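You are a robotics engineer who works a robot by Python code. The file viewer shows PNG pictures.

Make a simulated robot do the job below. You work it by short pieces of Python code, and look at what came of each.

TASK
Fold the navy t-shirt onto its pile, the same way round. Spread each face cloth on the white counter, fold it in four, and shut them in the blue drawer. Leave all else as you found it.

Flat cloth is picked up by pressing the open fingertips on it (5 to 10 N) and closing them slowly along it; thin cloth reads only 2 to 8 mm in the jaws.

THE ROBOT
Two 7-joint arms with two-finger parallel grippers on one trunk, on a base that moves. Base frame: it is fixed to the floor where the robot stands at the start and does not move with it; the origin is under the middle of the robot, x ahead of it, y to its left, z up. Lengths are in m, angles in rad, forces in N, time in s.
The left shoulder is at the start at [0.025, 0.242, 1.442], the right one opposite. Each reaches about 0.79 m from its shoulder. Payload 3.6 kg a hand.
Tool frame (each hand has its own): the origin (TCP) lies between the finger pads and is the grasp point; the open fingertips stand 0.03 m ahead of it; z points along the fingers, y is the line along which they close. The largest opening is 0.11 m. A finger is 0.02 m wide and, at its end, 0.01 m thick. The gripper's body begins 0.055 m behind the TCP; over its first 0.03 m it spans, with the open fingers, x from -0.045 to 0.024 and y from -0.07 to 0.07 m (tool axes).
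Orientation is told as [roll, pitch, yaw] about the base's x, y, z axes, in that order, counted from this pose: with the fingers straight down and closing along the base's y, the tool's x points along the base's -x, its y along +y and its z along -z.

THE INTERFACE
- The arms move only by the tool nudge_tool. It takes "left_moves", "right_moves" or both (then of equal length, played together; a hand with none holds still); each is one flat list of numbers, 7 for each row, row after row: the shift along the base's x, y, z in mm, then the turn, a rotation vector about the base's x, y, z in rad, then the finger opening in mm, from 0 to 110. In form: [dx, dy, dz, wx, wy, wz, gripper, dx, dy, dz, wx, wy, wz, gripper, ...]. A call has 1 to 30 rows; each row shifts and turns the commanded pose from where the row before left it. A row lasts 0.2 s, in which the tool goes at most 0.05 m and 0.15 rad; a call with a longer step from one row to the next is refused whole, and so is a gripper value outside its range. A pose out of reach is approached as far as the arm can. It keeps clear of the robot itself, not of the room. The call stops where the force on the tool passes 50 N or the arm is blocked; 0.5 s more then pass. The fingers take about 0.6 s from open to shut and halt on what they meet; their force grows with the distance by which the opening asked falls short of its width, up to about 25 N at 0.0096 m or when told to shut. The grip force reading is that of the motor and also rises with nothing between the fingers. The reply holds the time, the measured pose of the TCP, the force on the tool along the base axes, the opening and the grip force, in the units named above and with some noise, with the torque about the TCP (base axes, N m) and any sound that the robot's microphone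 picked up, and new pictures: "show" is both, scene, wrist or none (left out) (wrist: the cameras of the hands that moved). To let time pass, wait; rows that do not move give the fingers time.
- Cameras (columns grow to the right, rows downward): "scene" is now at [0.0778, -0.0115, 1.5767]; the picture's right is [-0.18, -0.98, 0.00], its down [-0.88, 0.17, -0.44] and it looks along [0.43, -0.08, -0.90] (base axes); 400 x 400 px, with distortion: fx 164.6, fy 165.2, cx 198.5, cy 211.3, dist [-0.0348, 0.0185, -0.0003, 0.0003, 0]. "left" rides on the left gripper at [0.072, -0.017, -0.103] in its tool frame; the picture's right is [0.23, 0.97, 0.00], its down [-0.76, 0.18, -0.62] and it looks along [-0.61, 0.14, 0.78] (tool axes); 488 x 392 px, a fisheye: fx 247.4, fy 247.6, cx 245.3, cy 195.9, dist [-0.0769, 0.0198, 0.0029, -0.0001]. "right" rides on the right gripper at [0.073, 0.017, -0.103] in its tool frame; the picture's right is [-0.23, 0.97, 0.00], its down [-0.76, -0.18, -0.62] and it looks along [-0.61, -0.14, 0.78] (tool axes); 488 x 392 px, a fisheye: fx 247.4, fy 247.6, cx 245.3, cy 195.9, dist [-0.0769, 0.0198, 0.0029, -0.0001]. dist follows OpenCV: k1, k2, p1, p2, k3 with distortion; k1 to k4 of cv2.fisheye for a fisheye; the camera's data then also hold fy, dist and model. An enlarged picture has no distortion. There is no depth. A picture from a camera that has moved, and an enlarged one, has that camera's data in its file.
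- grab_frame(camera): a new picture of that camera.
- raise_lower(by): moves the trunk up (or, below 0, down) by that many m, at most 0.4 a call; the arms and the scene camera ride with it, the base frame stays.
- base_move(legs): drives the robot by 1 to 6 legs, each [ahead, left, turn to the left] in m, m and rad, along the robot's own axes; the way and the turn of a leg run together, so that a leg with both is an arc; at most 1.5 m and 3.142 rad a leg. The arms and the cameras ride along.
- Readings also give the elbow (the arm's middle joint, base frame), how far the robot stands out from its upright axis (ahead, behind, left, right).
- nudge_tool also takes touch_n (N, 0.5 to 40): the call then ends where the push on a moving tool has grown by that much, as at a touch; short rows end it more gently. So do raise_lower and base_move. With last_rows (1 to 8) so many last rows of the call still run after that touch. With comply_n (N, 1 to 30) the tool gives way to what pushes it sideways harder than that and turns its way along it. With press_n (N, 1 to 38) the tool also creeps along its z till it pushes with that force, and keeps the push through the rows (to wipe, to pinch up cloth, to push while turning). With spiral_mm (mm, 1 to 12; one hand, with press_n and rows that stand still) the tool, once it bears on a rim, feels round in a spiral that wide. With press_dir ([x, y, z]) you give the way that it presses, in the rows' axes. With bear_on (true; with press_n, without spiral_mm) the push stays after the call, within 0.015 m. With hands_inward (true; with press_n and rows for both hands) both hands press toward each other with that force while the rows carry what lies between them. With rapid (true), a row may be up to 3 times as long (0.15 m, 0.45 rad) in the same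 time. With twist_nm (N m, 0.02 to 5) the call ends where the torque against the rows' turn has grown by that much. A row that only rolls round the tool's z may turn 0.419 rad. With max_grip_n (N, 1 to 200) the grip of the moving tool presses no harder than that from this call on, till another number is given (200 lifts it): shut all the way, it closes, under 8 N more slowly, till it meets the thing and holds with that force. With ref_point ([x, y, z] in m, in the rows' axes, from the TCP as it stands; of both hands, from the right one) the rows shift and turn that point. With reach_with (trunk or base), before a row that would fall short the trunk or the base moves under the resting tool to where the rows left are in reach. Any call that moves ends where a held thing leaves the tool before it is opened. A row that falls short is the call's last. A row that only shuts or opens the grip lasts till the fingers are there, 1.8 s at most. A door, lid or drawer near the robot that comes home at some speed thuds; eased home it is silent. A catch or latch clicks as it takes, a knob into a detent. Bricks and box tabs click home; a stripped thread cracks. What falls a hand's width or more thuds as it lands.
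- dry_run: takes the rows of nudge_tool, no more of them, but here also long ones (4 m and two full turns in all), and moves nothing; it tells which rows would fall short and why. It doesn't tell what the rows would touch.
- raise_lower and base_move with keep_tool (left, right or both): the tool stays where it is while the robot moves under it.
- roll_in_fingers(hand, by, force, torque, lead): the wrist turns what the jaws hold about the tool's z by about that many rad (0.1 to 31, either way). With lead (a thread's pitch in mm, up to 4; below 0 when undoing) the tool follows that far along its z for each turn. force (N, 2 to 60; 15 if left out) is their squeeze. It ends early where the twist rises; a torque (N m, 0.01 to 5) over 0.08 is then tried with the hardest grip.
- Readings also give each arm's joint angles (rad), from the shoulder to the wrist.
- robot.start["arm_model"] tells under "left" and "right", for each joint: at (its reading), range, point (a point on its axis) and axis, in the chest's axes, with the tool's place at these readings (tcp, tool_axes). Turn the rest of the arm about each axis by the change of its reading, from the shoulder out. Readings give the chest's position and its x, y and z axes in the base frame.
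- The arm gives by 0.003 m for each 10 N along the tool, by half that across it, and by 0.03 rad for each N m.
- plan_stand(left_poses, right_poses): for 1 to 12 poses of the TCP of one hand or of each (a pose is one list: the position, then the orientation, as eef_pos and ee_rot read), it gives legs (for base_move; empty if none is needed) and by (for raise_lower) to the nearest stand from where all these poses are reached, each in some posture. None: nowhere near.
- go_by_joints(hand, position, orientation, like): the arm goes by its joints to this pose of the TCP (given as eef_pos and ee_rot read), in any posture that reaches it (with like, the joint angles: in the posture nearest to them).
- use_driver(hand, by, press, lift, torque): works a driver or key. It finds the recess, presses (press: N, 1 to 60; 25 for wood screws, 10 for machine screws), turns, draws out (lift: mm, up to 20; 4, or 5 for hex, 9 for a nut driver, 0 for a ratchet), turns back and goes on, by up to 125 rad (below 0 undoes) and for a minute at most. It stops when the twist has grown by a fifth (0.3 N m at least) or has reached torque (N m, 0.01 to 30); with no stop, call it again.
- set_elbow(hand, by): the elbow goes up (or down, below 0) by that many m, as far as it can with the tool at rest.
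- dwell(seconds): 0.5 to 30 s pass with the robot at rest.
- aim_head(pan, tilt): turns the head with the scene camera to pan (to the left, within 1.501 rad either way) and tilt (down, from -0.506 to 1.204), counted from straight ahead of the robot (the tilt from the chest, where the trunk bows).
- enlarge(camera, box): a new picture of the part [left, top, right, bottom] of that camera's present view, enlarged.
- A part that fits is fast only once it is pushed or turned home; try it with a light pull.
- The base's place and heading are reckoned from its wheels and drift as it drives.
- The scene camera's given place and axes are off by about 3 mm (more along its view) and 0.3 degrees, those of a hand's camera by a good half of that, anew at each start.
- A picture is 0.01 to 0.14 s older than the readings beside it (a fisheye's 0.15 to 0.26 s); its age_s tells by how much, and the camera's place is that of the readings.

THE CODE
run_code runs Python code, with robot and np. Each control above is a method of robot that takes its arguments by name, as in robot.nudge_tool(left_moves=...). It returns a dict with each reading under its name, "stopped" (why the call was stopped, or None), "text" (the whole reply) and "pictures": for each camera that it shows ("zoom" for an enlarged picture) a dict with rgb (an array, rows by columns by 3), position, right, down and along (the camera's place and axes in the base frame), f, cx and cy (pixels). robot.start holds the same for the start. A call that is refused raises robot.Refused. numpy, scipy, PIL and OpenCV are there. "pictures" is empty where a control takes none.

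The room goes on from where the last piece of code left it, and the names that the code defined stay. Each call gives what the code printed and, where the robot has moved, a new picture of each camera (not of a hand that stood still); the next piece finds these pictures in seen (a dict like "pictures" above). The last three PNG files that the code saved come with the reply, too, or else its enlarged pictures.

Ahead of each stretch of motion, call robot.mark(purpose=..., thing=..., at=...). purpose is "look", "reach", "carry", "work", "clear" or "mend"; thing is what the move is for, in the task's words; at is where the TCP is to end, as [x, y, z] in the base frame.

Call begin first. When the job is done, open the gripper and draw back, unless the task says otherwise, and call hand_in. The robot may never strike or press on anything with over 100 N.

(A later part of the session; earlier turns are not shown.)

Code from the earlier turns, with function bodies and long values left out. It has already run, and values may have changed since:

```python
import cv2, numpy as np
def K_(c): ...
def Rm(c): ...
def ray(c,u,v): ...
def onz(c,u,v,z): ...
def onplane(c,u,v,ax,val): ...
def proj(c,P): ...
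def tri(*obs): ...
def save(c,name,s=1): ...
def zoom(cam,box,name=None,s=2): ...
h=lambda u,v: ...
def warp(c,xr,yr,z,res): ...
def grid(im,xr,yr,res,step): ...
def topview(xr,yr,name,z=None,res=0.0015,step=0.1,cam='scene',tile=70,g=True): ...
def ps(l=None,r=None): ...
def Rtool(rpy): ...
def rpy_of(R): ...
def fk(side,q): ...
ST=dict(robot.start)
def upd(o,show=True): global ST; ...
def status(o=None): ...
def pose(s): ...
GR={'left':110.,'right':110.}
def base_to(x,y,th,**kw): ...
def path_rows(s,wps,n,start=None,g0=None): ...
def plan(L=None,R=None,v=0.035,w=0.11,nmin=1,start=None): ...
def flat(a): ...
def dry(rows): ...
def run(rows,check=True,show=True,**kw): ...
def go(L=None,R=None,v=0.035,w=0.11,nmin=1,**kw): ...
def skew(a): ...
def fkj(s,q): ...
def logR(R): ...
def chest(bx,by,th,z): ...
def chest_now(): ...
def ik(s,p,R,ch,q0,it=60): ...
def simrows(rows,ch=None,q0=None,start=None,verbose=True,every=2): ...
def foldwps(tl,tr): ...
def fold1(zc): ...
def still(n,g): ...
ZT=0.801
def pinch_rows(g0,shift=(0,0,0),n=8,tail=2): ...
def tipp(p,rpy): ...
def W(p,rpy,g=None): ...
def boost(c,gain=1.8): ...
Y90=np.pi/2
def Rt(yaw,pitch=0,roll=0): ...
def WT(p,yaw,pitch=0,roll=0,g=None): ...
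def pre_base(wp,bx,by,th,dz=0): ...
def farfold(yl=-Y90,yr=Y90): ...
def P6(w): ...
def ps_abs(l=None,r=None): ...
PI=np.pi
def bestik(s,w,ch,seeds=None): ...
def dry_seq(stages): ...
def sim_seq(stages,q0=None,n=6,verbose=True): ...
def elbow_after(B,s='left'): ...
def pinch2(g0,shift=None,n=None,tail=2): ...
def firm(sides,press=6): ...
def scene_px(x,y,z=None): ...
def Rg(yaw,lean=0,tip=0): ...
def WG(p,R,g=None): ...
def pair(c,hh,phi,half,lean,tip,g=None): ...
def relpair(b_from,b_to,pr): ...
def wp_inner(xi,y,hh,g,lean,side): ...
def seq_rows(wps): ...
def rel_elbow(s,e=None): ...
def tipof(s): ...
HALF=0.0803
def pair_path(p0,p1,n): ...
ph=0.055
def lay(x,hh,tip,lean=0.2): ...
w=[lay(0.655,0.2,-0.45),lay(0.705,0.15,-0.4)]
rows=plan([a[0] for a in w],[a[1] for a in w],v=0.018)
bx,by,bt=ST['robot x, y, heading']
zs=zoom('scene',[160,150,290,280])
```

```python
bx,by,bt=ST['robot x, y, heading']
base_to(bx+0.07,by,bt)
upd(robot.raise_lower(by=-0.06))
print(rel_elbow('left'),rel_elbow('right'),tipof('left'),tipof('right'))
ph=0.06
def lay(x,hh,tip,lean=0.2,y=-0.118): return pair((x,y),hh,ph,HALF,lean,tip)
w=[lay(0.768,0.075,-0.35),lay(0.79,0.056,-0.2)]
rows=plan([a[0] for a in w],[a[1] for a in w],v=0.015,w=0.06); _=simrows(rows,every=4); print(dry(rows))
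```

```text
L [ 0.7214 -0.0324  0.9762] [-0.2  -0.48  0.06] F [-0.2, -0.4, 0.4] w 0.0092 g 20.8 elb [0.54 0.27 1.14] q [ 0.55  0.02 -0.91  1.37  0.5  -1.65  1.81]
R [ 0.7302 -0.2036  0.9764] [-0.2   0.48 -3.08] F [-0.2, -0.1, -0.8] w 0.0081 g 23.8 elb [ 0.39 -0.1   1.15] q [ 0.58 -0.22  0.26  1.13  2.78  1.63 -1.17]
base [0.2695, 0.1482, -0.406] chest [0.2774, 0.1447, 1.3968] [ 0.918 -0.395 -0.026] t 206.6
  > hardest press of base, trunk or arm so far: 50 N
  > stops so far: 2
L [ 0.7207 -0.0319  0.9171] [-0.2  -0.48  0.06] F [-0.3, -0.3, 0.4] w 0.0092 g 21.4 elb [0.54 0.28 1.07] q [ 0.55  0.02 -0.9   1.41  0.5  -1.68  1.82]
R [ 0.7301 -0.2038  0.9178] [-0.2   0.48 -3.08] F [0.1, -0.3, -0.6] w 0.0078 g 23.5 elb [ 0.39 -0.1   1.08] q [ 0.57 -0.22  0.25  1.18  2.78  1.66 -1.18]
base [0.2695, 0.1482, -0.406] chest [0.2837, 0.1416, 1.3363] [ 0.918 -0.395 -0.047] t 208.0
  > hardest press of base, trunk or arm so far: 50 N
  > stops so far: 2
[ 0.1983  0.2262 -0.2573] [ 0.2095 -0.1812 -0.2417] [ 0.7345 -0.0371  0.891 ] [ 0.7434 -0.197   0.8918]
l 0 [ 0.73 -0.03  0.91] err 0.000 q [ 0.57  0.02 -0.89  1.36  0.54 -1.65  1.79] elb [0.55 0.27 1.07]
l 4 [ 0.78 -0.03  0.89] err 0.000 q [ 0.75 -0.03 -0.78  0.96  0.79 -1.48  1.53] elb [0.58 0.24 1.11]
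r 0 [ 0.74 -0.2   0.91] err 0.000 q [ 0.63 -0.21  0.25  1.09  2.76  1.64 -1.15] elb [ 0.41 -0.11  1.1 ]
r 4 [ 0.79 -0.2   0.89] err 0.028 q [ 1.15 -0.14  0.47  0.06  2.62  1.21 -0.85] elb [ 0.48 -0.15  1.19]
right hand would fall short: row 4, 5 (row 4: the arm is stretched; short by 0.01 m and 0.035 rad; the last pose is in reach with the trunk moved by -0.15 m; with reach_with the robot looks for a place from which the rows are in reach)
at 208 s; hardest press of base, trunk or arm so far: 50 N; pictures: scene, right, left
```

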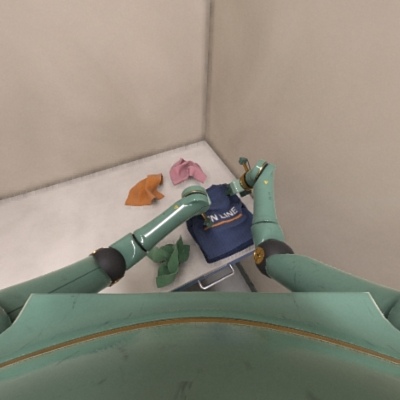

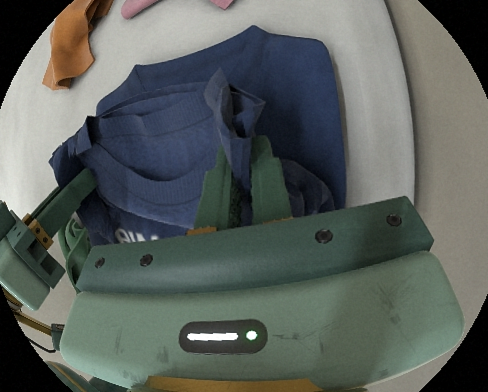

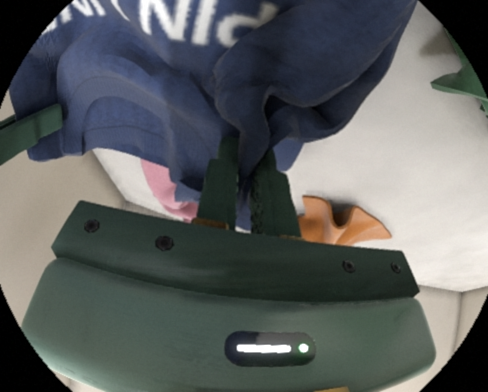

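```python
w=[lay(0.783,0.088,-0.4)]
rows=plan([a[0] for a in w],[a[1] for a in w],v=0.015,w=0.06); _=simrows(rows,every=4); run(rows,show=False)
upd(robot.raise_lower(by=-0.028))
print(rel_elbow('left'),rel_elbow('right'),tipof('left'),tipof('right'))
zs=zoom('scene',[170,160,290,280]); save(boost(zs,1.8),'c.png',2)
T=topview((0.4,0.95),(-0.4,0.1),'a.png',z=0.85,res=0.0007,tile=70,step=0.05)
```

```text
l 0 [ 0.73 -0.03  0.92] err 0.000 q [ 0.57  0.02 -0.89  1.38  0.52 -1.66  1.8 ] elb [0.55 0.27 1.07]
l 3 [ 0.77 -0.03  0.92] err 0.000 q [ 0.66  0.02 -0.85  1.23  0.62 -1.58  1.7 ] elb [0.57 0.26 1.09]
r 0 [ 0.74 -0.2   0.92] err 0.000 q [ 0.61 -0.22  0.25  1.12  2.77  1.64 -1.16] elb [ 0.4  -0.11  1.09]
r 3 [ 0.78 -0.2   0.92] err 0.000 q [ 0.83 -0.2   0.29  0.74  2.75  1.49 -1.06] elb [ 0.45 -0.13  1.14]
L [ 0.7665 -0.0328  0.8875] [-0.2  -0.4   0.06] F [-0.3, -0.1, 1.2] w 0.0095 g 21.3 elb [0.57 0.27 1.06] q [ 0.66  0.02 -0.84  1.26  0.61 -1.6   1.71]
R [ 0.7763 -0.2044  0.8878] [-0.2   0.4  -3.08] F [-0.2, -0.2, 0.6] w 0.0081 g 23.7 elb [ 0.46 -0.1   1.12] q [ 0.89 -0.34  0.68  0.8   2.42  1.5  -1.24]
base [0.2695, 0.1482, -0.406] chest [0.2882, 0.14, 1.3087] [ 0.917 -0.394 -0.061] t 212.8
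  > hardest press of base, trunk or arm so far: 50 N
  > stops so far: 2
[ 0.226   0.2271 -0.2354] [ 0.2662 -0.1537 -0.1718] [ 0.7784 -0.0381  0.8605] [ 0.7874 -0.1978  0.8607]
at 214 s; hardest press of base, trunk or arm so far: 50 N; pictures: scene, right, left, c.png, a.png
```

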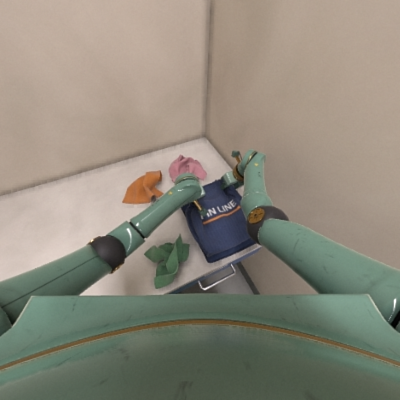

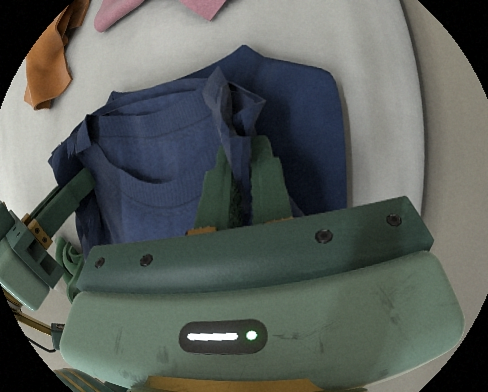

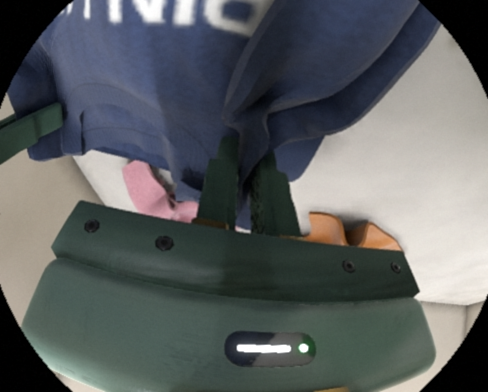

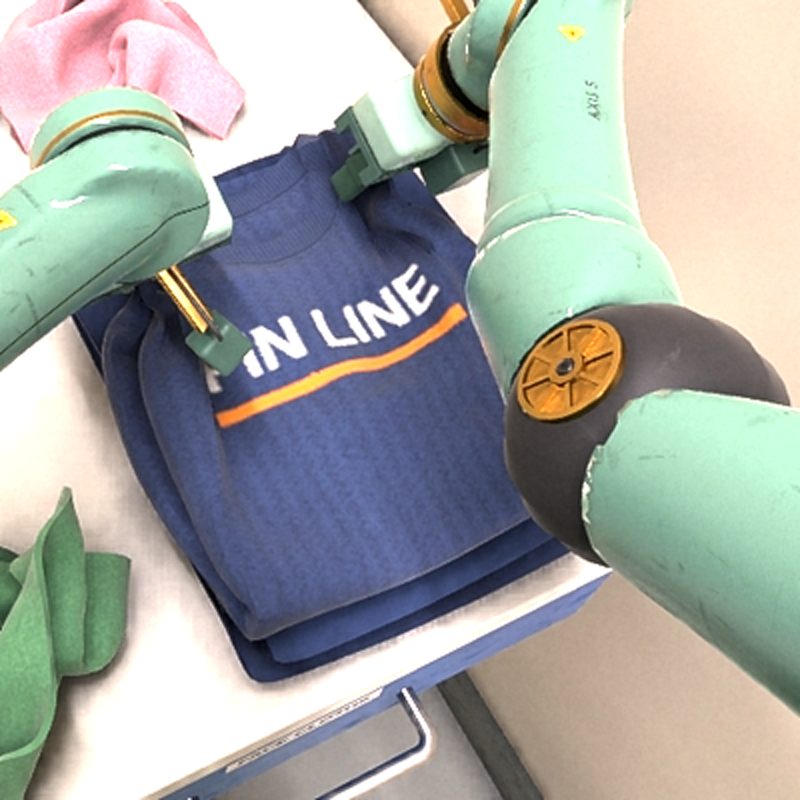

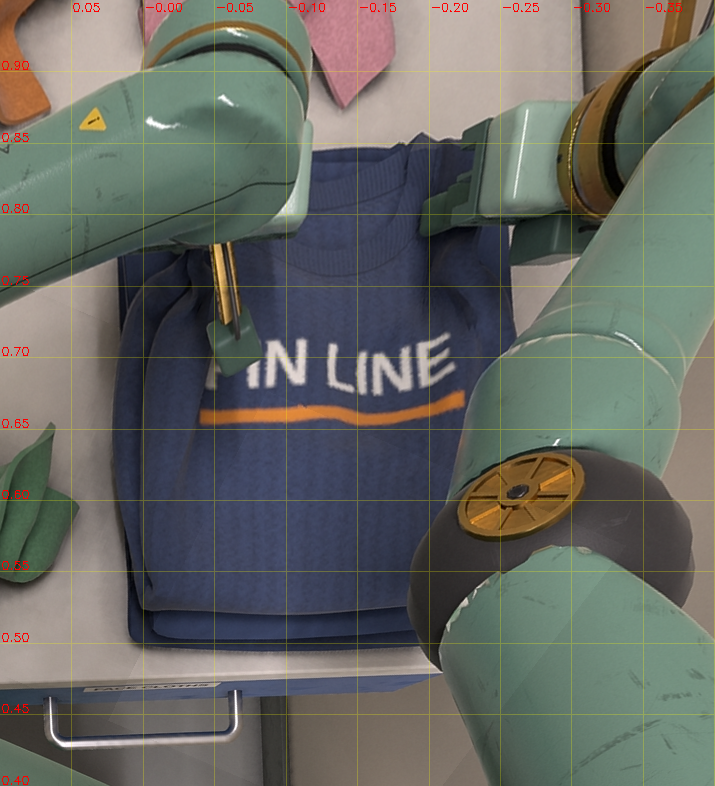

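```python
def lay2(x,hh,tip,lean,g,y=-0.118,extra=0):
    half=HALF+(g-9)/2000+extra
    return pair((x,y),hh,ph,half,lean,tip,g=g)
w=[lay2(0.785,0.066,-0.27,0.12,9),]
w=[(tuple(a[:2])+(0,),tuple(b[:2])+(0,)) for a,b in w]
rows=plan([a[0] for a in w],[a[1] for a in w],v=0.01,w=0.05); _=simrows(rows,every=4); run(rows,show=False)
robot.mark(purpose='clear',thing='folded navy t-shirt on its pile',at=[0.78,0.0,0.90])
GR['left']=GR['right']=10
w=[lay2(0.785,0.068,-0.27,0.08,35),lay2(0.785,0.07,-0.3,0.0,66)]
rows=plan([a[0] for a in w],[a[1] for a in w],v=0.006,w=0.04); _=simrows(rows,every=4); run(rows)
zl=zoom('left',[130,20,400,230]); save(boost(zl,1.8),'b.png',1.6)
zr=zoom('right',[100,20,380,230]); save(boost(zr,1.8),'c.png',1.6)
```

```text
l 0 [ 0.77 -0.03  0.89] err 0.000 q [ 0.67  0.01 -0.83  1.23  0.63 -1.62  1.7 ] elb [0.57 0.26 1.06]
l 3 [ 0.77 -0.03  0.9 ] err 0.000 q [ 0.73 -0.05 -0.76  1.12  0.75 -1.74  1.69] elb [0.58 0.24 1.08]
r 0 [ 0.78 -0.2   0.89] err 0.000 q [ 0.9  -0.34  0.67  0.78  2.4   1.5  -1.2 ] elb [ 0.46 -0.1   1.12]
r 3 [ 0.78 -0.2   0.9 ] err 0.000 q [ 0.97 -0.33  0.62  0.65  2.28  1.5  -1.06] elb [ 0.48 -0.11  1.14]
l 0 [ 0.77 -0.03  0.9 ] err 0.000 q [ 0.73 -0.05 -0.75  1.13  0.75 -1.76  1.7 ] elb [0.58 0.24 1.08]
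l 4 [ 0.77 -0.01  0.9 ] err 0.000 q [ 0.71 -0.05 -0.75  1.17  0.74 -1.91  1.77] elb [0.58 0.24 1.07]
r 0 [ 0.78 -0.21  0.9 ] err 0.000 q [ 0.97 -0.32  0.62  0.64  2.28  1.5  -1.05] elb [ 0.48 -0.11  1.14]
r 4 [ 0.78 -0.23  0.9 ] err 0.000 q [ 0.93 -0.34  0.59  0.74  2.24  1.45 -1.03] elb [ 0.47 -0.11  1.13]
L [ 0.7697 -0.0093  0.8994] [ 0.   -0.3   0.06] F [-0.1, 0.1, 0.2] w 0.0662 g 0.0 elb [0.57 0.24 1.07] q [ 0.7  -0.05 -0.74  1.18  0.73 -1.92  1.77]
R [ 0.7827 -0.2263  0.8987] [-0.    0.3  -3.08] F [-0.2, -0.1, -0.3] w 0.0659 g 0.2 elb [ 0.47 -0.1   1.13] q [ 0.93 -0.34  0.6   0.74  2.25  1.45 -1.04]
base [0.2695, 0.1482, -0.406] chest [0.2885, 0.1398, 1.3087] [ 0.917 -0.394 -0.061] t 216.5
  > left joints allow a turn about the tool's z of: [5.061, -1.396]
  > right joints allow a turn about the tool's z of: [4.014, -2.269]
  > hardest press of base, trunk or arm so far: 50 N
  > stops so far: 2
at 217 s; hardest press of base, trunk or arm so far: 50 N; pictures: scene, right, left, b.png, c.png
```

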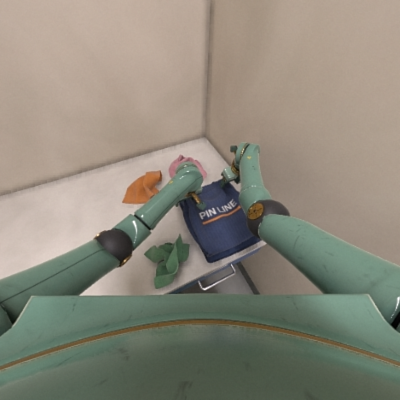

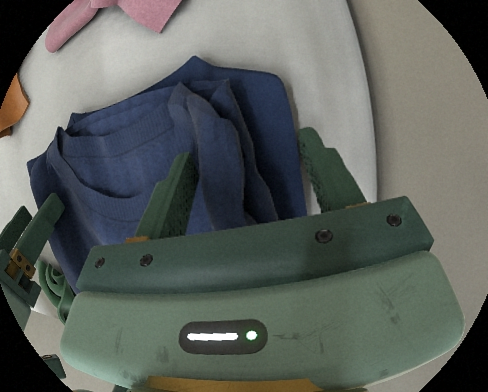

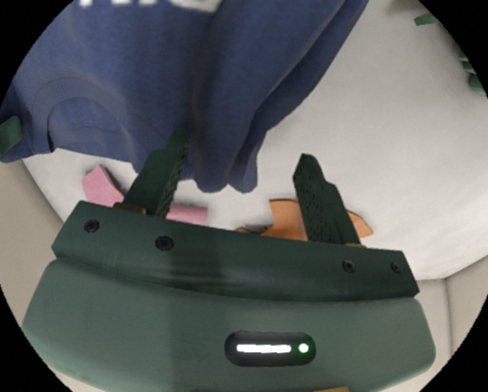

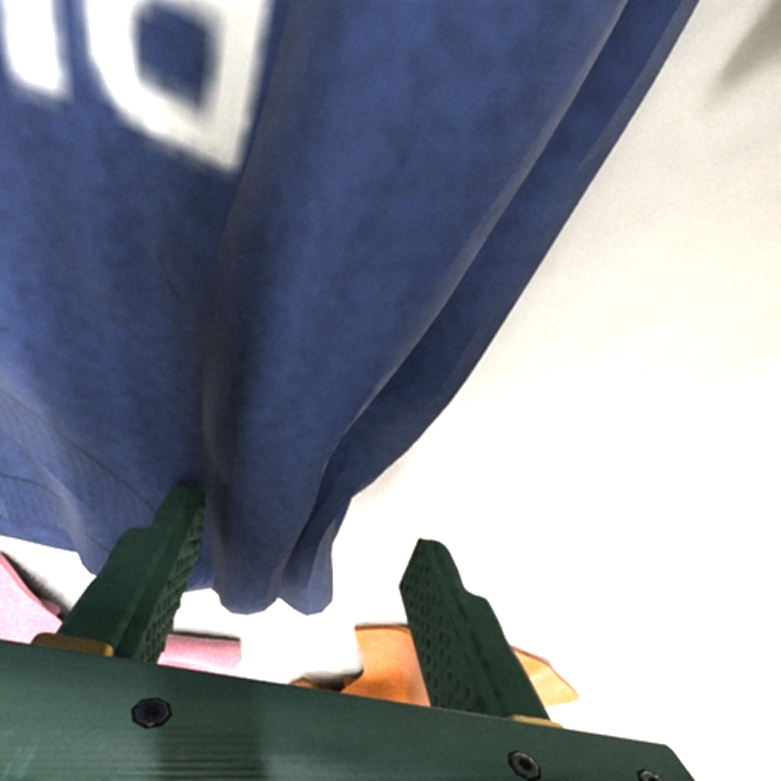

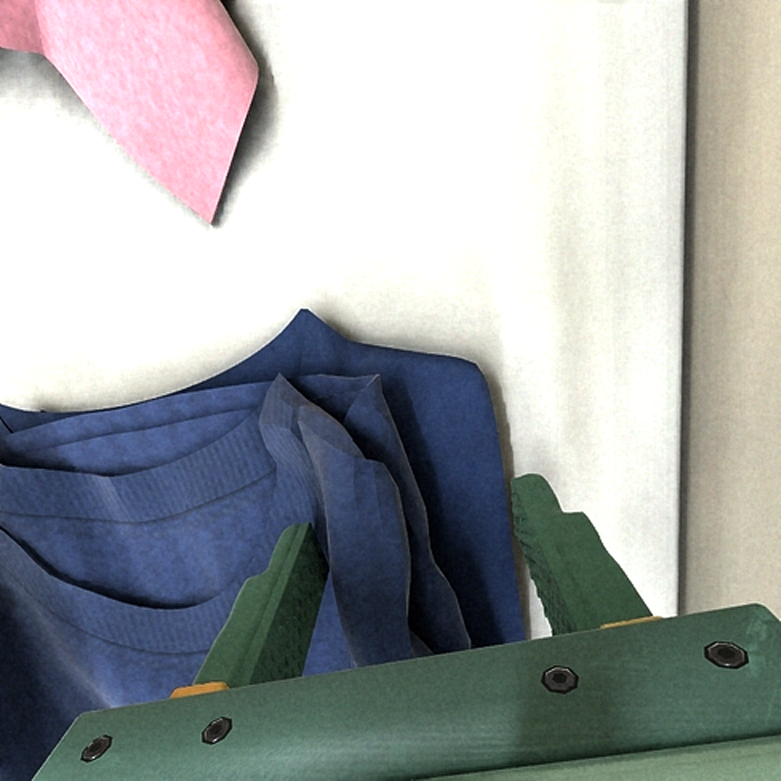

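```python
def inner_wp(side,x,yi,hh,g,lean,tip):
    l,r=pair((0,0),0,ph,0,lean,tip); R=(l if side>0 else r)[1]
    c=R[:,1]*np.sign(R[1,1])*side
    t=np.array([x,yi,ZT+hh])+c*(g/2000+0.005)
    return (t-0.03*R[:,2],R,g)
robot.mark(purpose='work',thing='folded navy t-shirt, smooth the shoulders',at=[0.77,0.03,0.89])
L=[inner_wp(1,0.778,-0.052,0.060,60,-0.08,-0.28),inner_wp(1,0.777,-0.02,0.057,45,-0.2,-0.28),inner_wp(1,0.775,0.016,0.055,30,-0.25,-0.28),inner_wp(1,0.765,0.022,0.10,30,-0.2,-0.3)]
R=[inner_wp(-1,0.79,-0.184,0.059,60,-0.08,-0.28),inner_wp(-1,0.792,-0.216,0.055,45,-0.2,-0.28),inner_wp(-1,0.794,-0.25,0.053,30,-0.25,-0.28),inner_wp(-1,0.78,-0.245,0.10,30,-0.2,-0.3)]
print([np.round(w[0],3) for w in R])
rows=plan(L,R,v=0.012,w=0.06); _=simrows(rows,every=4); run(rows)
zl=zoom('left',[60,20,360,230]); save(boost(zl,1.8),'b.png',1.6)
zr=zoom('right',[60,20,360,230]); save(boost(zr,1.8),'c.png',1.6)
T=topview((0.4,0.95),(-0.4,0.1),'a.png',z=0.855,res=0.0007,tile=70,step=0.05)
```

```text
[array([ 0.783, -0.217,  0.891]), array([ 0.784, -0.238,  0.89 ]), array([ 0.785, -0.262,  0.887]), array([ 0.771, -0.259,  0.933])]
l 0 [ 0.77 -0.01  0.9 ] err 0.000 q [ 0.73 -0.08 -0.75  1.12  0.73 -1.91  1.78] elb [0.58 0.23 1.08]
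l 4 [0.77 0.   0.89] err 0.000 q [ 0.76 -0.14 -0.74  0.98  0.72 -2.07  1.85] elb [0.57 0.21 1.09]
l 8 [0.76 0.03 0.89] err 0.000 q [ 0.69 -0.09 -0.7   1.12  0.74 -2.19  1.88] elb [0.57 0.23 1.07]
l 12 [0.75 0.04 0.93] err 0.000 q [ 0.63 -0.1  -0.61  1.33  0.79 -2.4   1.94] elb [0.55 0.24 1.06]
r 0 [ 0.78 -0.22  0.9 ] err 0.000 q [ 0.92 -0.35  0.58  0.75  2.23  1.43 -1.01] elb [ 0.47 -0.1   1.13]
r 4 [ 0.78 -0.24  0.89] err 0.000 q [ 0.9  -0.35  0.51  0.71  2.12  1.3  -0.82] elb [ 0.47 -0.1   1.13]
r 8 [ 0.78 -0.26  0.89] err 0.000 q [ 0.92 -0.31  0.51  0.67  2.13  1.27 -0.81] elb [ 0.47 -0.11  1.13]
r 12 [ 0.77 -0.26  0.93] err 0.000 q [ 0.84 -0.37  0.46  0.98  2.13  1.52 -1.02] elb [ 0.46 -0.09  1.12]
L [0.7545 0.0358 0.9324] [ 0.2  -0.3   0.06] F [-0.3, 0.0, 0.3] w 0.0294 g 0.1 elb [0.56 0.24 1.06] q [ 0.63 -0.09 -0.62  1.33  0.8  -2.4   1.96]
R [ 0.7706 -0.2593  0.9338] [ 0.21  0.3  -3.09] F [-0.5, 0.1, -0.2] w 0.03 g 0.1 elb [ 0.45 -0.11  1.1 ] q [ 0.79 -0.26  0.2   1.    2.29  1.6  -0.92]
base [0.2695, 0.1482, -0.406] chest [0.2887, 0.1398, 1.3088] [ 0.917 -0.394 -0.061] t 219.6
  > left joints allow a turn about the tool's z of: [5.236, -1.047]
  > right joints allow a turn about the tool's z of: [4.014, -2.443]
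  > hardest press of base, trunk or arm so far: 50 N
  > stops so far: 2
at 220 s; hardest press of base, trunk or arm so far: 50 N; pictures: scene, right, left, b.png, c.png, a.png
```

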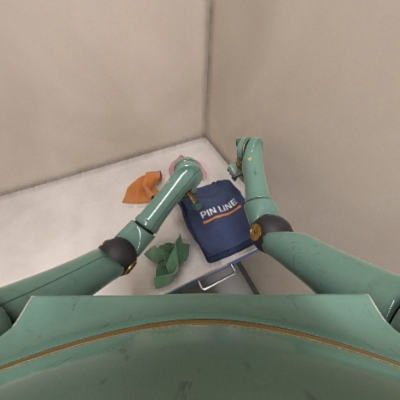

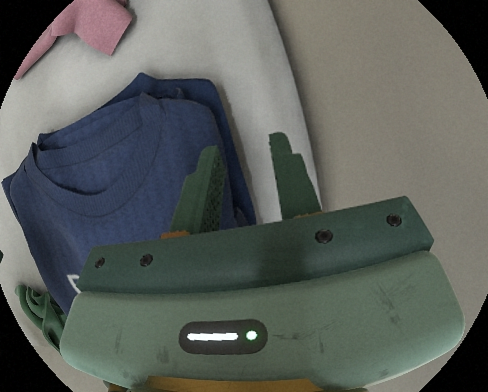

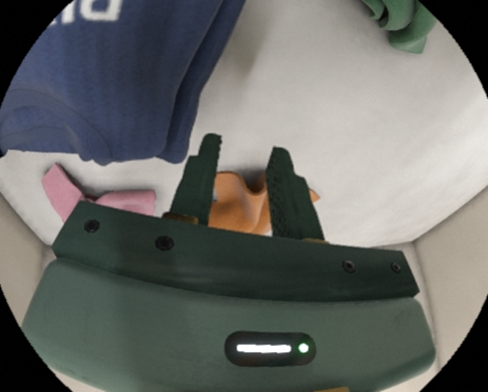

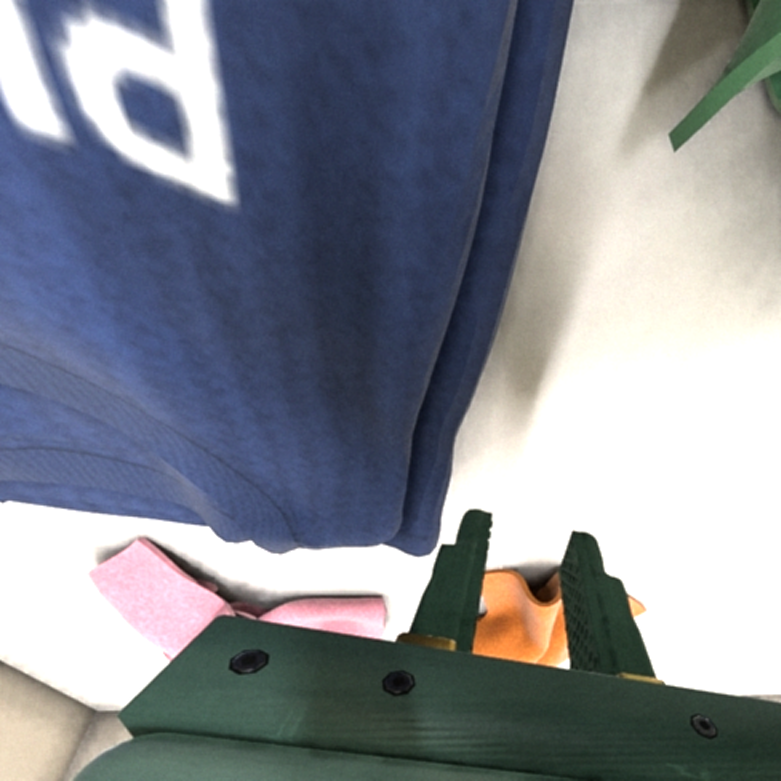

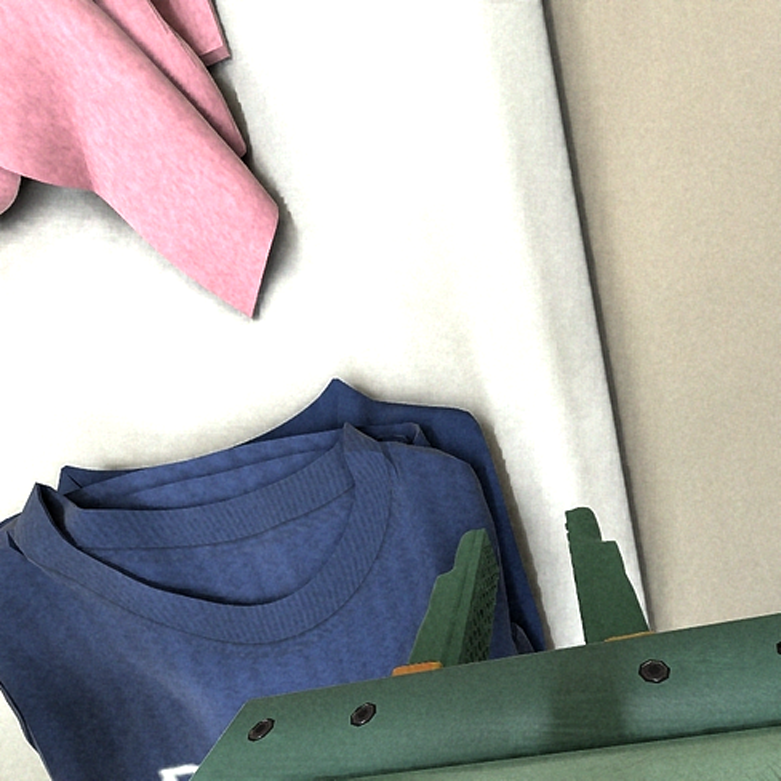

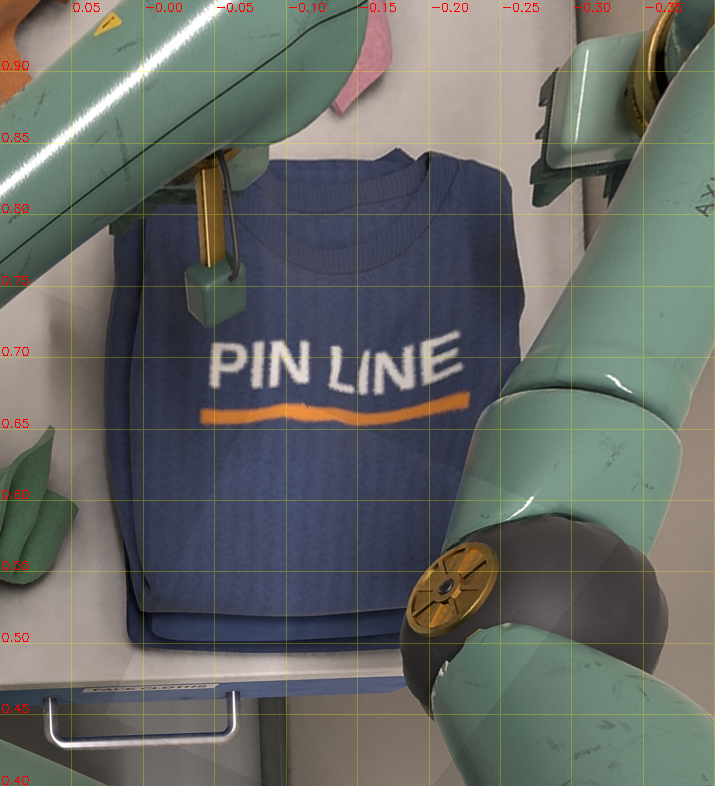

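```python
zo=zoom('scene',[118,162,168,212]); save(zo,'a.png',2)
zg=zoom('scene',[138,230,198,290]); save(zg,'b.png',2)
zp=zoom('right',[10,0,150,95]); save(zp,'c.png',1.6)
```

```text
at 220 s; hardest press of base, trunk or arm so far: 50 N; pictures: a.png, b.png, c.png
```

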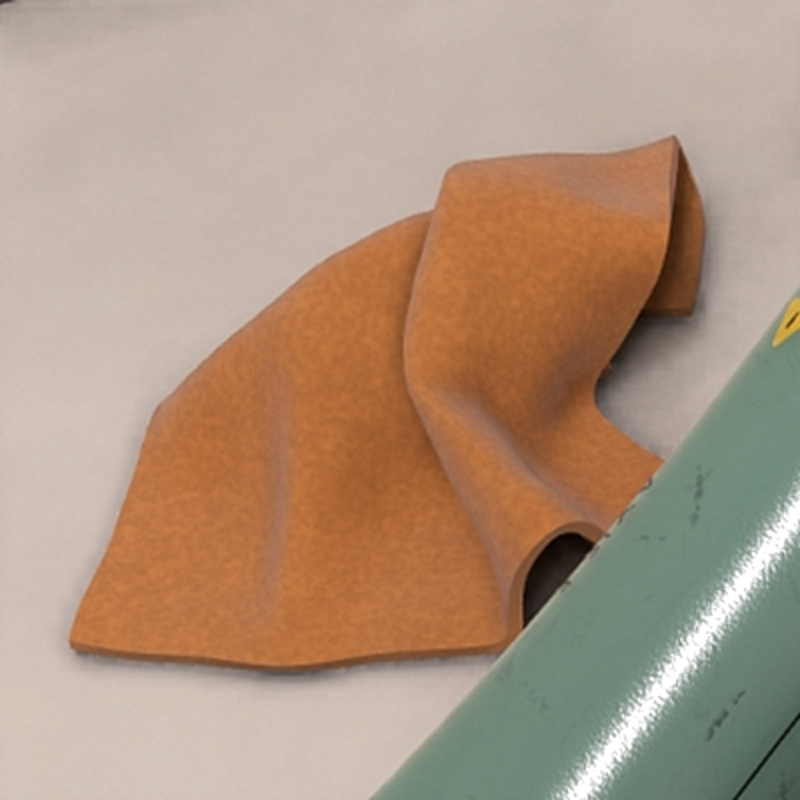

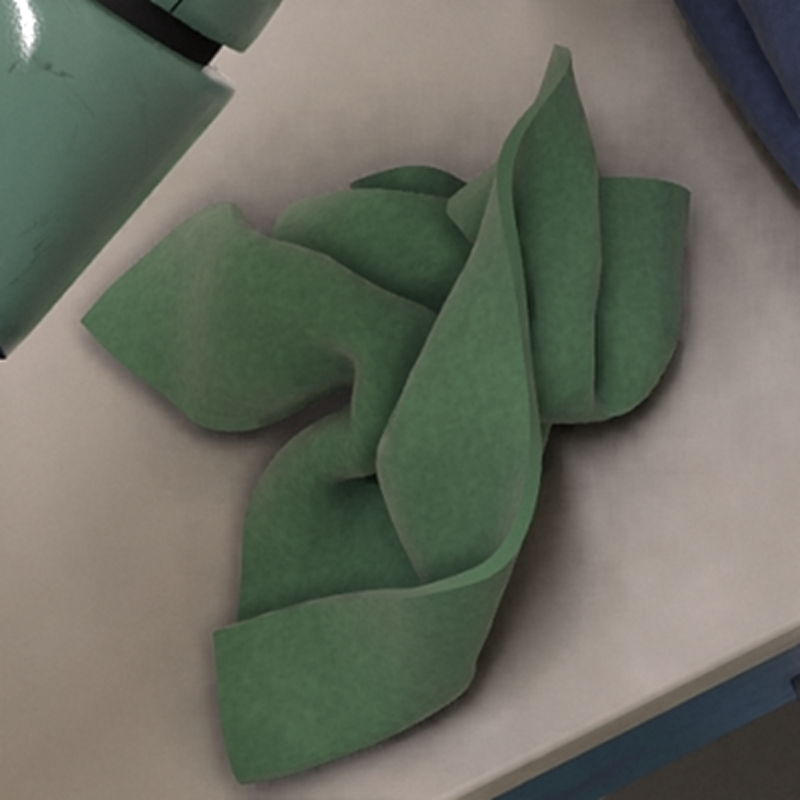

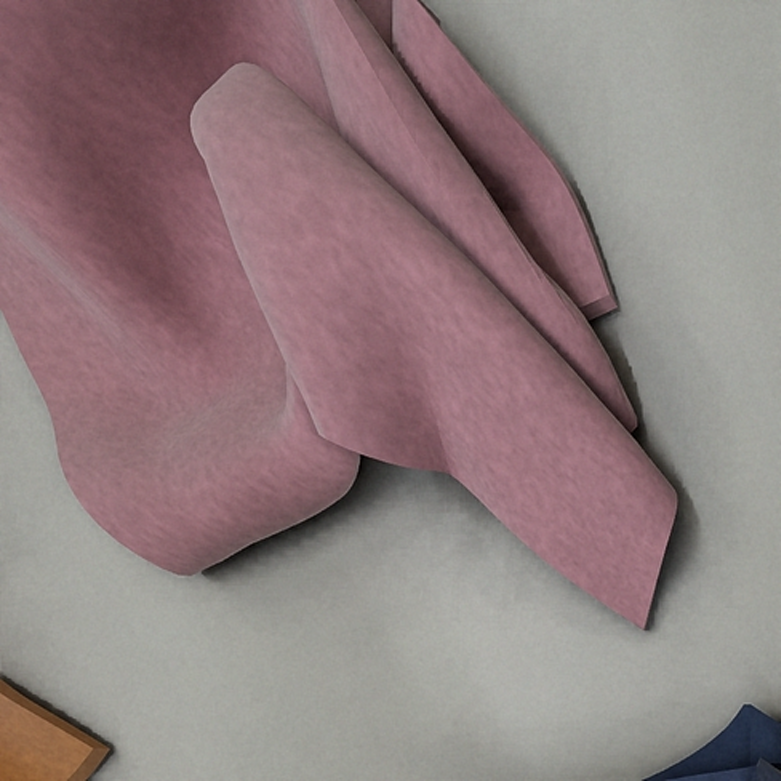

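```python
robot.mark(purpose='reach',thing='green face cloth',at=[0.54,0.21,0.86])
base_to(0.12,0.21,0.0)
print(rel_elbow('left'),rel_elbow('right'))
sc=seen['scene']
def box_for(c,P,size):
    u,v=proj(c,P)[0]; H,W=c['rgb'].shape[:2]
    a=int(np.clip(u-size/2,0,W-size)); b=int(np.clip(v-size/2,0,H-size)); return [a,b,a+size,b+size]
zg2=zoom('scene',box_for(sc,[0.58,0.12,0.82],64)); save(zg2,'a.png',2)
T=topview((0.4,1.25),(-0.4,0.45),'b.png',res=0.001,tile=70,step=0.05)
```

```text
L [0.6106 0.3009 0.9332] [ 0.2  -0.3   0.47] F [-0.6, 0.1, 0.3] w 0.0294 g 0.1 elb [0.35 0.41 1.06] q [ 0.63 -0.09 -0.62  1.33  0.8  -2.4   1.96]
R [0.7431 0.0378 0.9338] [ 0.21  0.3  -2.67] F [-0.4, -0.2, -0.4] w 0.03 g 0.0 elb [0.39 0.04 1.1 ] q [ 0.8  -0.26  0.2   1.    2.29  1.59 -0.92]
base [0.1207, 0.2091, 0.008] chest [0.1412, 0.21, 1.3088] [ 0.998  0.007 -0.06 ] t 221.5
  > hardest press of base, trunk or arm so far: 50 N
  > stops so far: 2
[ 0.2218  0.1957 -0.2347] [ 0.257  -0.1675 -0.1917]
at 222 s; hardest press of base, trunk or arm so far: 50 N; pictures: scene, right, left, a.png, b.png
```

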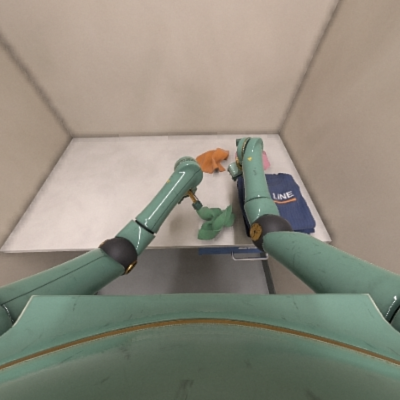

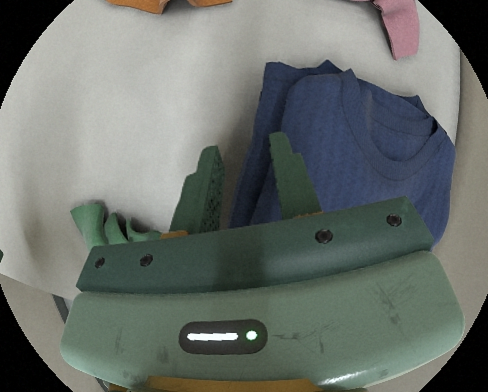

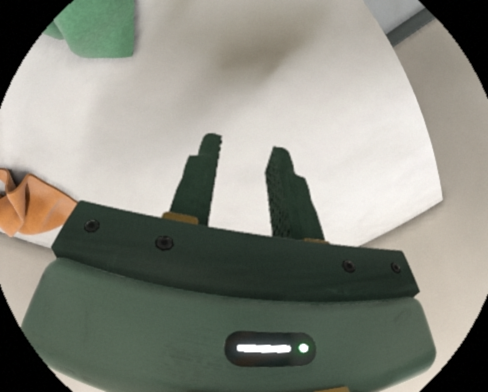

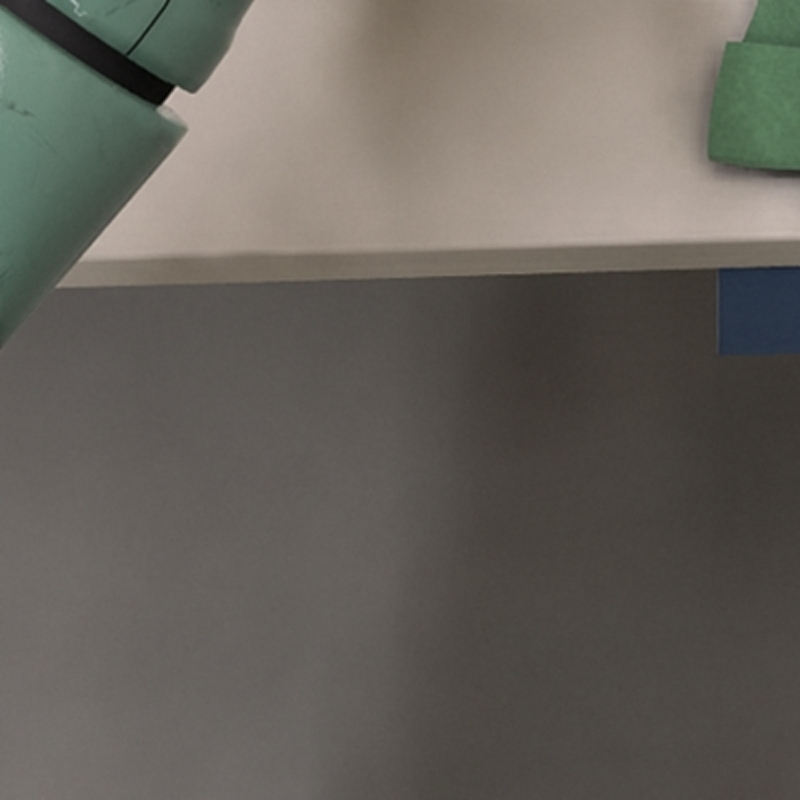

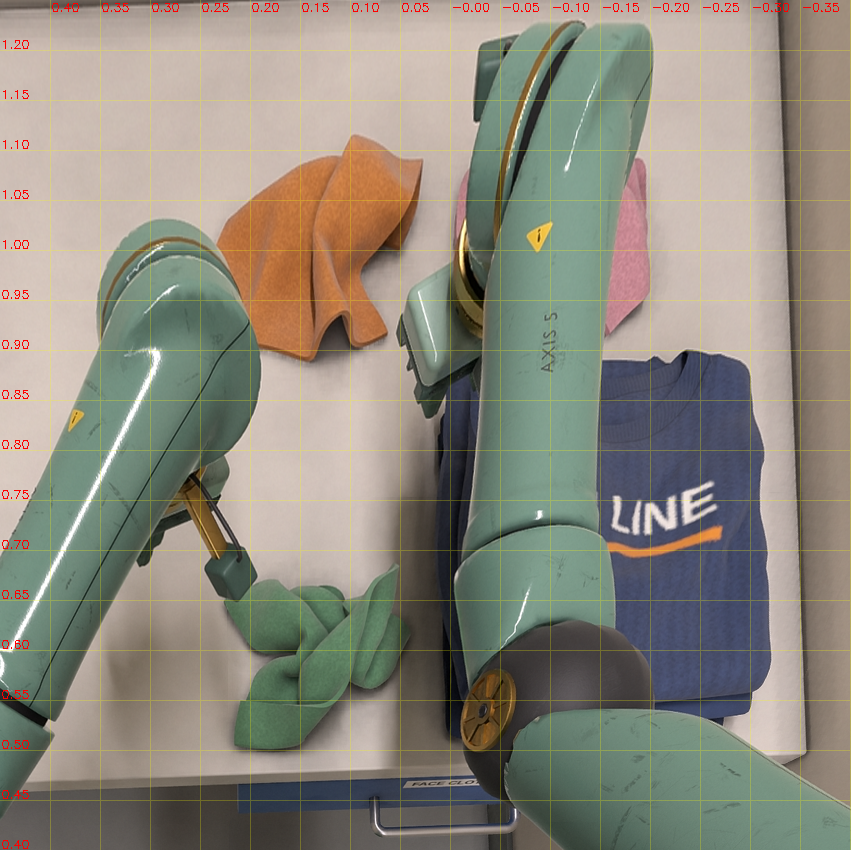

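```python
def cam(name): return robot.grab_frame(camera=name)['pictures'][name]
def zoom_at(name,P,size,fn=None,s=2,gain=None):
    c=seen_cam(name); z=zoom(name,box_for(c,P,size))
    if fn: save(boost(z,gain) if gain else z,fn,s if name=='scene' else 1.64)
    return z
def seen_cam(name):
    z=robot.enlarge(camera=name,box=[0,0,60,60])['pictures']['zoom']
    c=dict(robot.start['pictures'][name]); 
    for k in('position','right','down','along'): c[k]=z[k]
    return c
zg2=zoom_at('scene',[0.58,0.13,0.82],52,'a.png')
zgl=zoom('left',[30,0,150,80]); save(zgl,'b.png',1.64)
zgr=zoom('right',[60,170,180,260]); save(zgr,'c.png',1.64)
print({k:zgl[k] for k in zgl if k!='rgb'}); print({k:seen['left'][k] for k in seen['left'] if k!='rgb'})
```

```text
{'position': array([0.54  , 0.2228, 1.005 ]), 'right': array([-0.6801,  0.7231,  0.1207]), 'down': array([0.4542, 0.2865, 0.8435]), 'along': array([ 0.5754,  0.6286, -0.5233]), 'f': 289.1, 'cx': 619.7, 'cy': 619.7, 'age_s': 0.229}
{'position': array([0.54  , 0.2228, 1.005 ]), 'right': array([-0.6801,  0.7231,  0.1207]), 'down': array([0.4542, 0.2865, 0.8435]), 'along': array([ 0.5754,  0.6286, -0.5233]), 'f': 247.4, 'cx': 245.3, 'cy': 195.9, 'fy': 247.6, 'dist': array([-0.0769,  0.0198,  0.0029, -0.0001]), 'model': 'fisheye', 'age_s': 0.229}
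at 222 s; hardest press of base, trunk or arm so far: 50 N; pictures: a.png, b.png, c.png
```

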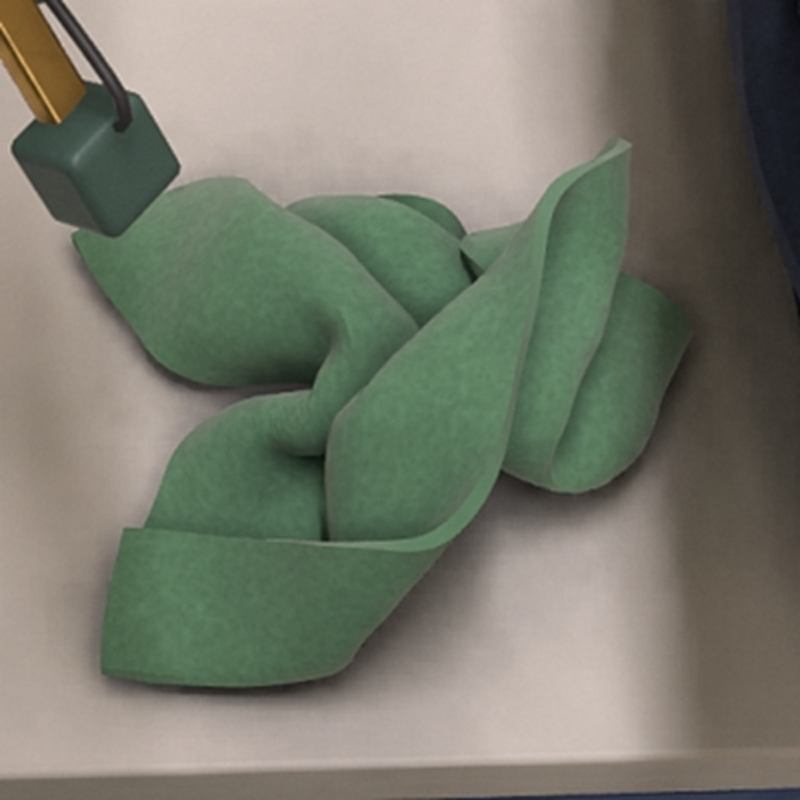

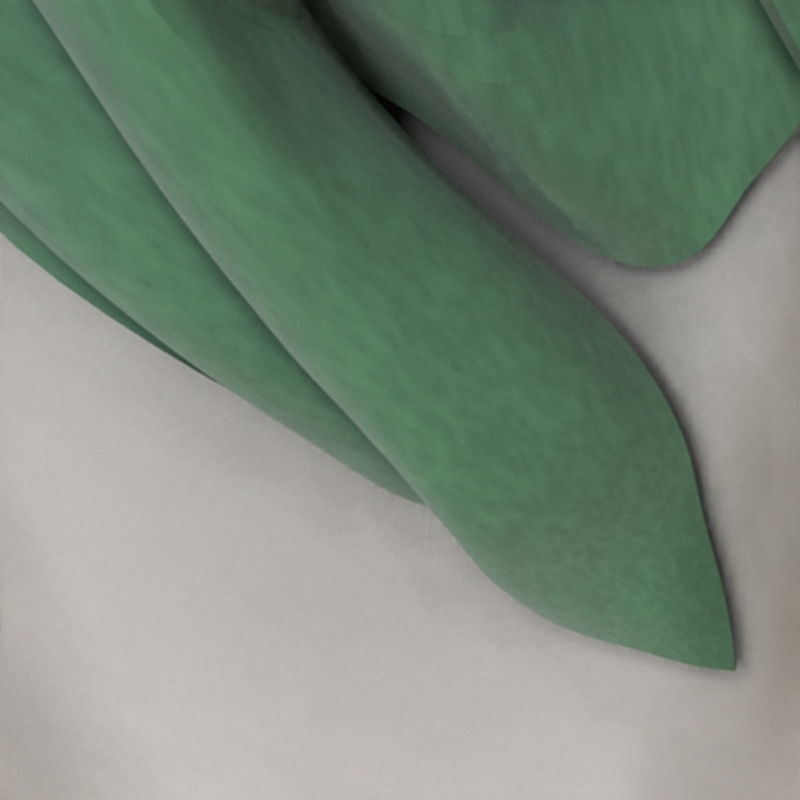

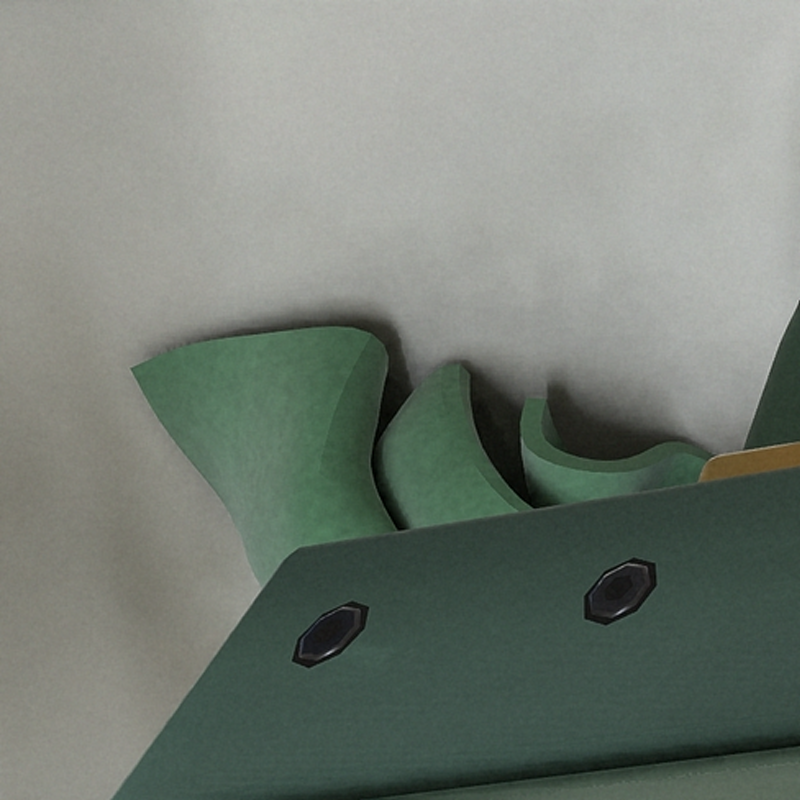

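```python
def T2(*obs): 
    X,e=tri(*[(c,(u+0.5)/s-0.5,(v+0.5)/s-0.5) for c,u,v,s in obs]); return np.round(X,4),e
print('A',T2((zg,215,630,2),(zg2,123,528,2)))
print('A fold',T2((zg,243,783,2),(zg2,103,674,2)))
print('B',T2((zg,563,47,2),(zg2,622,141,2)))
print('C',T2((zg,83,322,2),(zg2,75,233,2),(zgl,735,668,1.64),(zgr,132,369,1.64)))
print('B edge',T2((zg,505,170,2),(zg2,545,215,2)))
print('mid',T2((zg,500,565,2),(zg2,435,540,2)))
print('B side',T2((zg,600,260,2),(zg2,608,320,2)))
print('D?',T2((zg,447,203,2),(zg2,462,240,2)))
print('right fold',T2((zg,690,192,2),(zg2,692,333,2)))
for hh in(0.02,0.035,0.05): print(hh,onz(zg2,61.3,263.8,ZT+hh),onz(zg2,310.7,70.3,ZT+hh))
```

```text
A (array([0.5432, 0.2096, 0.8123]), [0.0007, 0.0007])
A fold (array([0.5053, 0.215 , 0.7982]), [0.0005, 0.0005])
B (array([0.6596, 0.0622, 0.8371]), [0.0003, 0.0003])
C (array([0.6459, 0.2239, 0.8074]), [0.0006, 0.0013, 0.0031, 0.0027])
B edge (array([0.6191, 0.0919, 0.8587]), [0.0001, 0.0001])
mid (array([0.5157, 0.1292, 0.8621]), [0.0005, 0.0005])
B side (array([0.5835, 0.077 , 0.8595]), [0.001, 0.001])
D? (array([0.6283, 0.1111, 0.8309]), [0.0004, 0.0004])
right fold (array([0.6128, 0.0404, 0.8042]), [0.0005, 0.0005])
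0.02 [0.5393 0.2101 0.821 ] [0.6712 0.0586 0.821 ]
0.035 [0.5319 0.2101 0.836 ] [0.6606 0.0622 0.836 ]
0.05 [0.5245 0.2101 0.851 ] [0.65   0.0658 0.851 ]
at 222 s; hardest press of base, trunk or arm so far: 50 N; pictures: none, as the robot has not moved
```

```python
robot.mark(purpose='reach',thing='green face cloth, two corners',at=[0.525,0.197,0.84])
L=[WT((0.525,0.2,0.07),-Y90,0.05,g=56)]
R=[WT((0.648,0.068,0.075),PI-0.36,0,g=40)]
rows=plan(L,R,v=0.03,w=0.13); _=simrows(rows,every=6); run(rows)
print(rel_elbow('left'),rel_elbow('right'))
zA=zoom_at('left',[0.53,0.19,0.815],170,'a.png',gain=1.3)
zB=zoom_at('right',[0.64,0.075,0.835],170,'b.png',gain=1.3)
```

```text
l 0 [0.61 0.3  0.93] err 0.000 q [ 0.63 -0.08 -0.64  1.34  0.82 -2.39  1.9 ] elb [0.35 0.41 1.06]
l 6 [0.58 0.26 0.92] err 0.000 q [ 0.64  0.03 -0.83  1.46  1.05 -2.28  1.27] elb [0.35 0.44 1.06]
l 12 [0.54 0.22 0.91] err 0.000 q [ 0.69  0.05 -0.95  1.44  1.26 -2.19  0.59] elb [0.36 0.44 1.06]
l 16 [0.53 0.2  0.9 ] err 0.000 q [ 0.72  0.01 -1.01  1.37  1.37 -2.18  0.19] elb [0.36 0.43 1.07]
r 0 [0.74 0.04 0.93] err 0.000 q [ 0.79 -0.26  0.2   1.    2.28  1.61 -0.9 ] elb [0.39 0.05 1.1 ]
r 6 [0.7  0.05 0.92] err 0.000 q [ 0.76 -0.31  0.22  1.05  2.14  1.8  -0.69] elb [0.38 0.06 1.1 ]
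r 12 [0.67 0.06 0.91] err 0.000 q [ 0.72 -0.35  0.25  1.09  2.03  1.98 -0.51] elb [0.37 0.07 1.09]
r 16 [0.65 0.07 0.91] err 0.000 q [ 0.7  -0.37  0.28  1.12  1.97  2.08 -0.41] elb [0.36 0.07 1.09]
L [0.5263 0.1995 0.9011] [-0.05  0.   -1.58] F [0.0, -0.2, 0.4] w 0.0554 g 0.0 elb [0.36 0.43 1.07] q [ 0.71  0.   -0.99  1.37  1.36 -2.2   0.18]
R [0.6487 0.0673 0.9059] [0.   0.   2.78] F [-0.2, -0.2, 0.1] w 0.0389 g 0.1 elb [0.36 0.04 1.08] q [ 0.67 -0.23  0.03  1.12  2.18  2.17 -0.31]
base [0.1207, 0.2091, 0.008] chest [0.142, 0.2093, 1.3085] [ 0.998  0.007 -0.061] t 225.3
  > left joints allow a turn about the tool's z of: [3.142, -2.618]
  > right joints allow a turn about the tool's z of: [0.698, -2.967]
  > hardest press of base, trunk or arm so far: 50 N
  > stops so far: 2
[ 0.2347  0.2183 -0.2257] [ 0.2314 -0.1718 -0.219 ]
at 225 s; hardest press of base, trunk or arm so far: 50 N; pictures: scene, right, left, a.png, b.png
```

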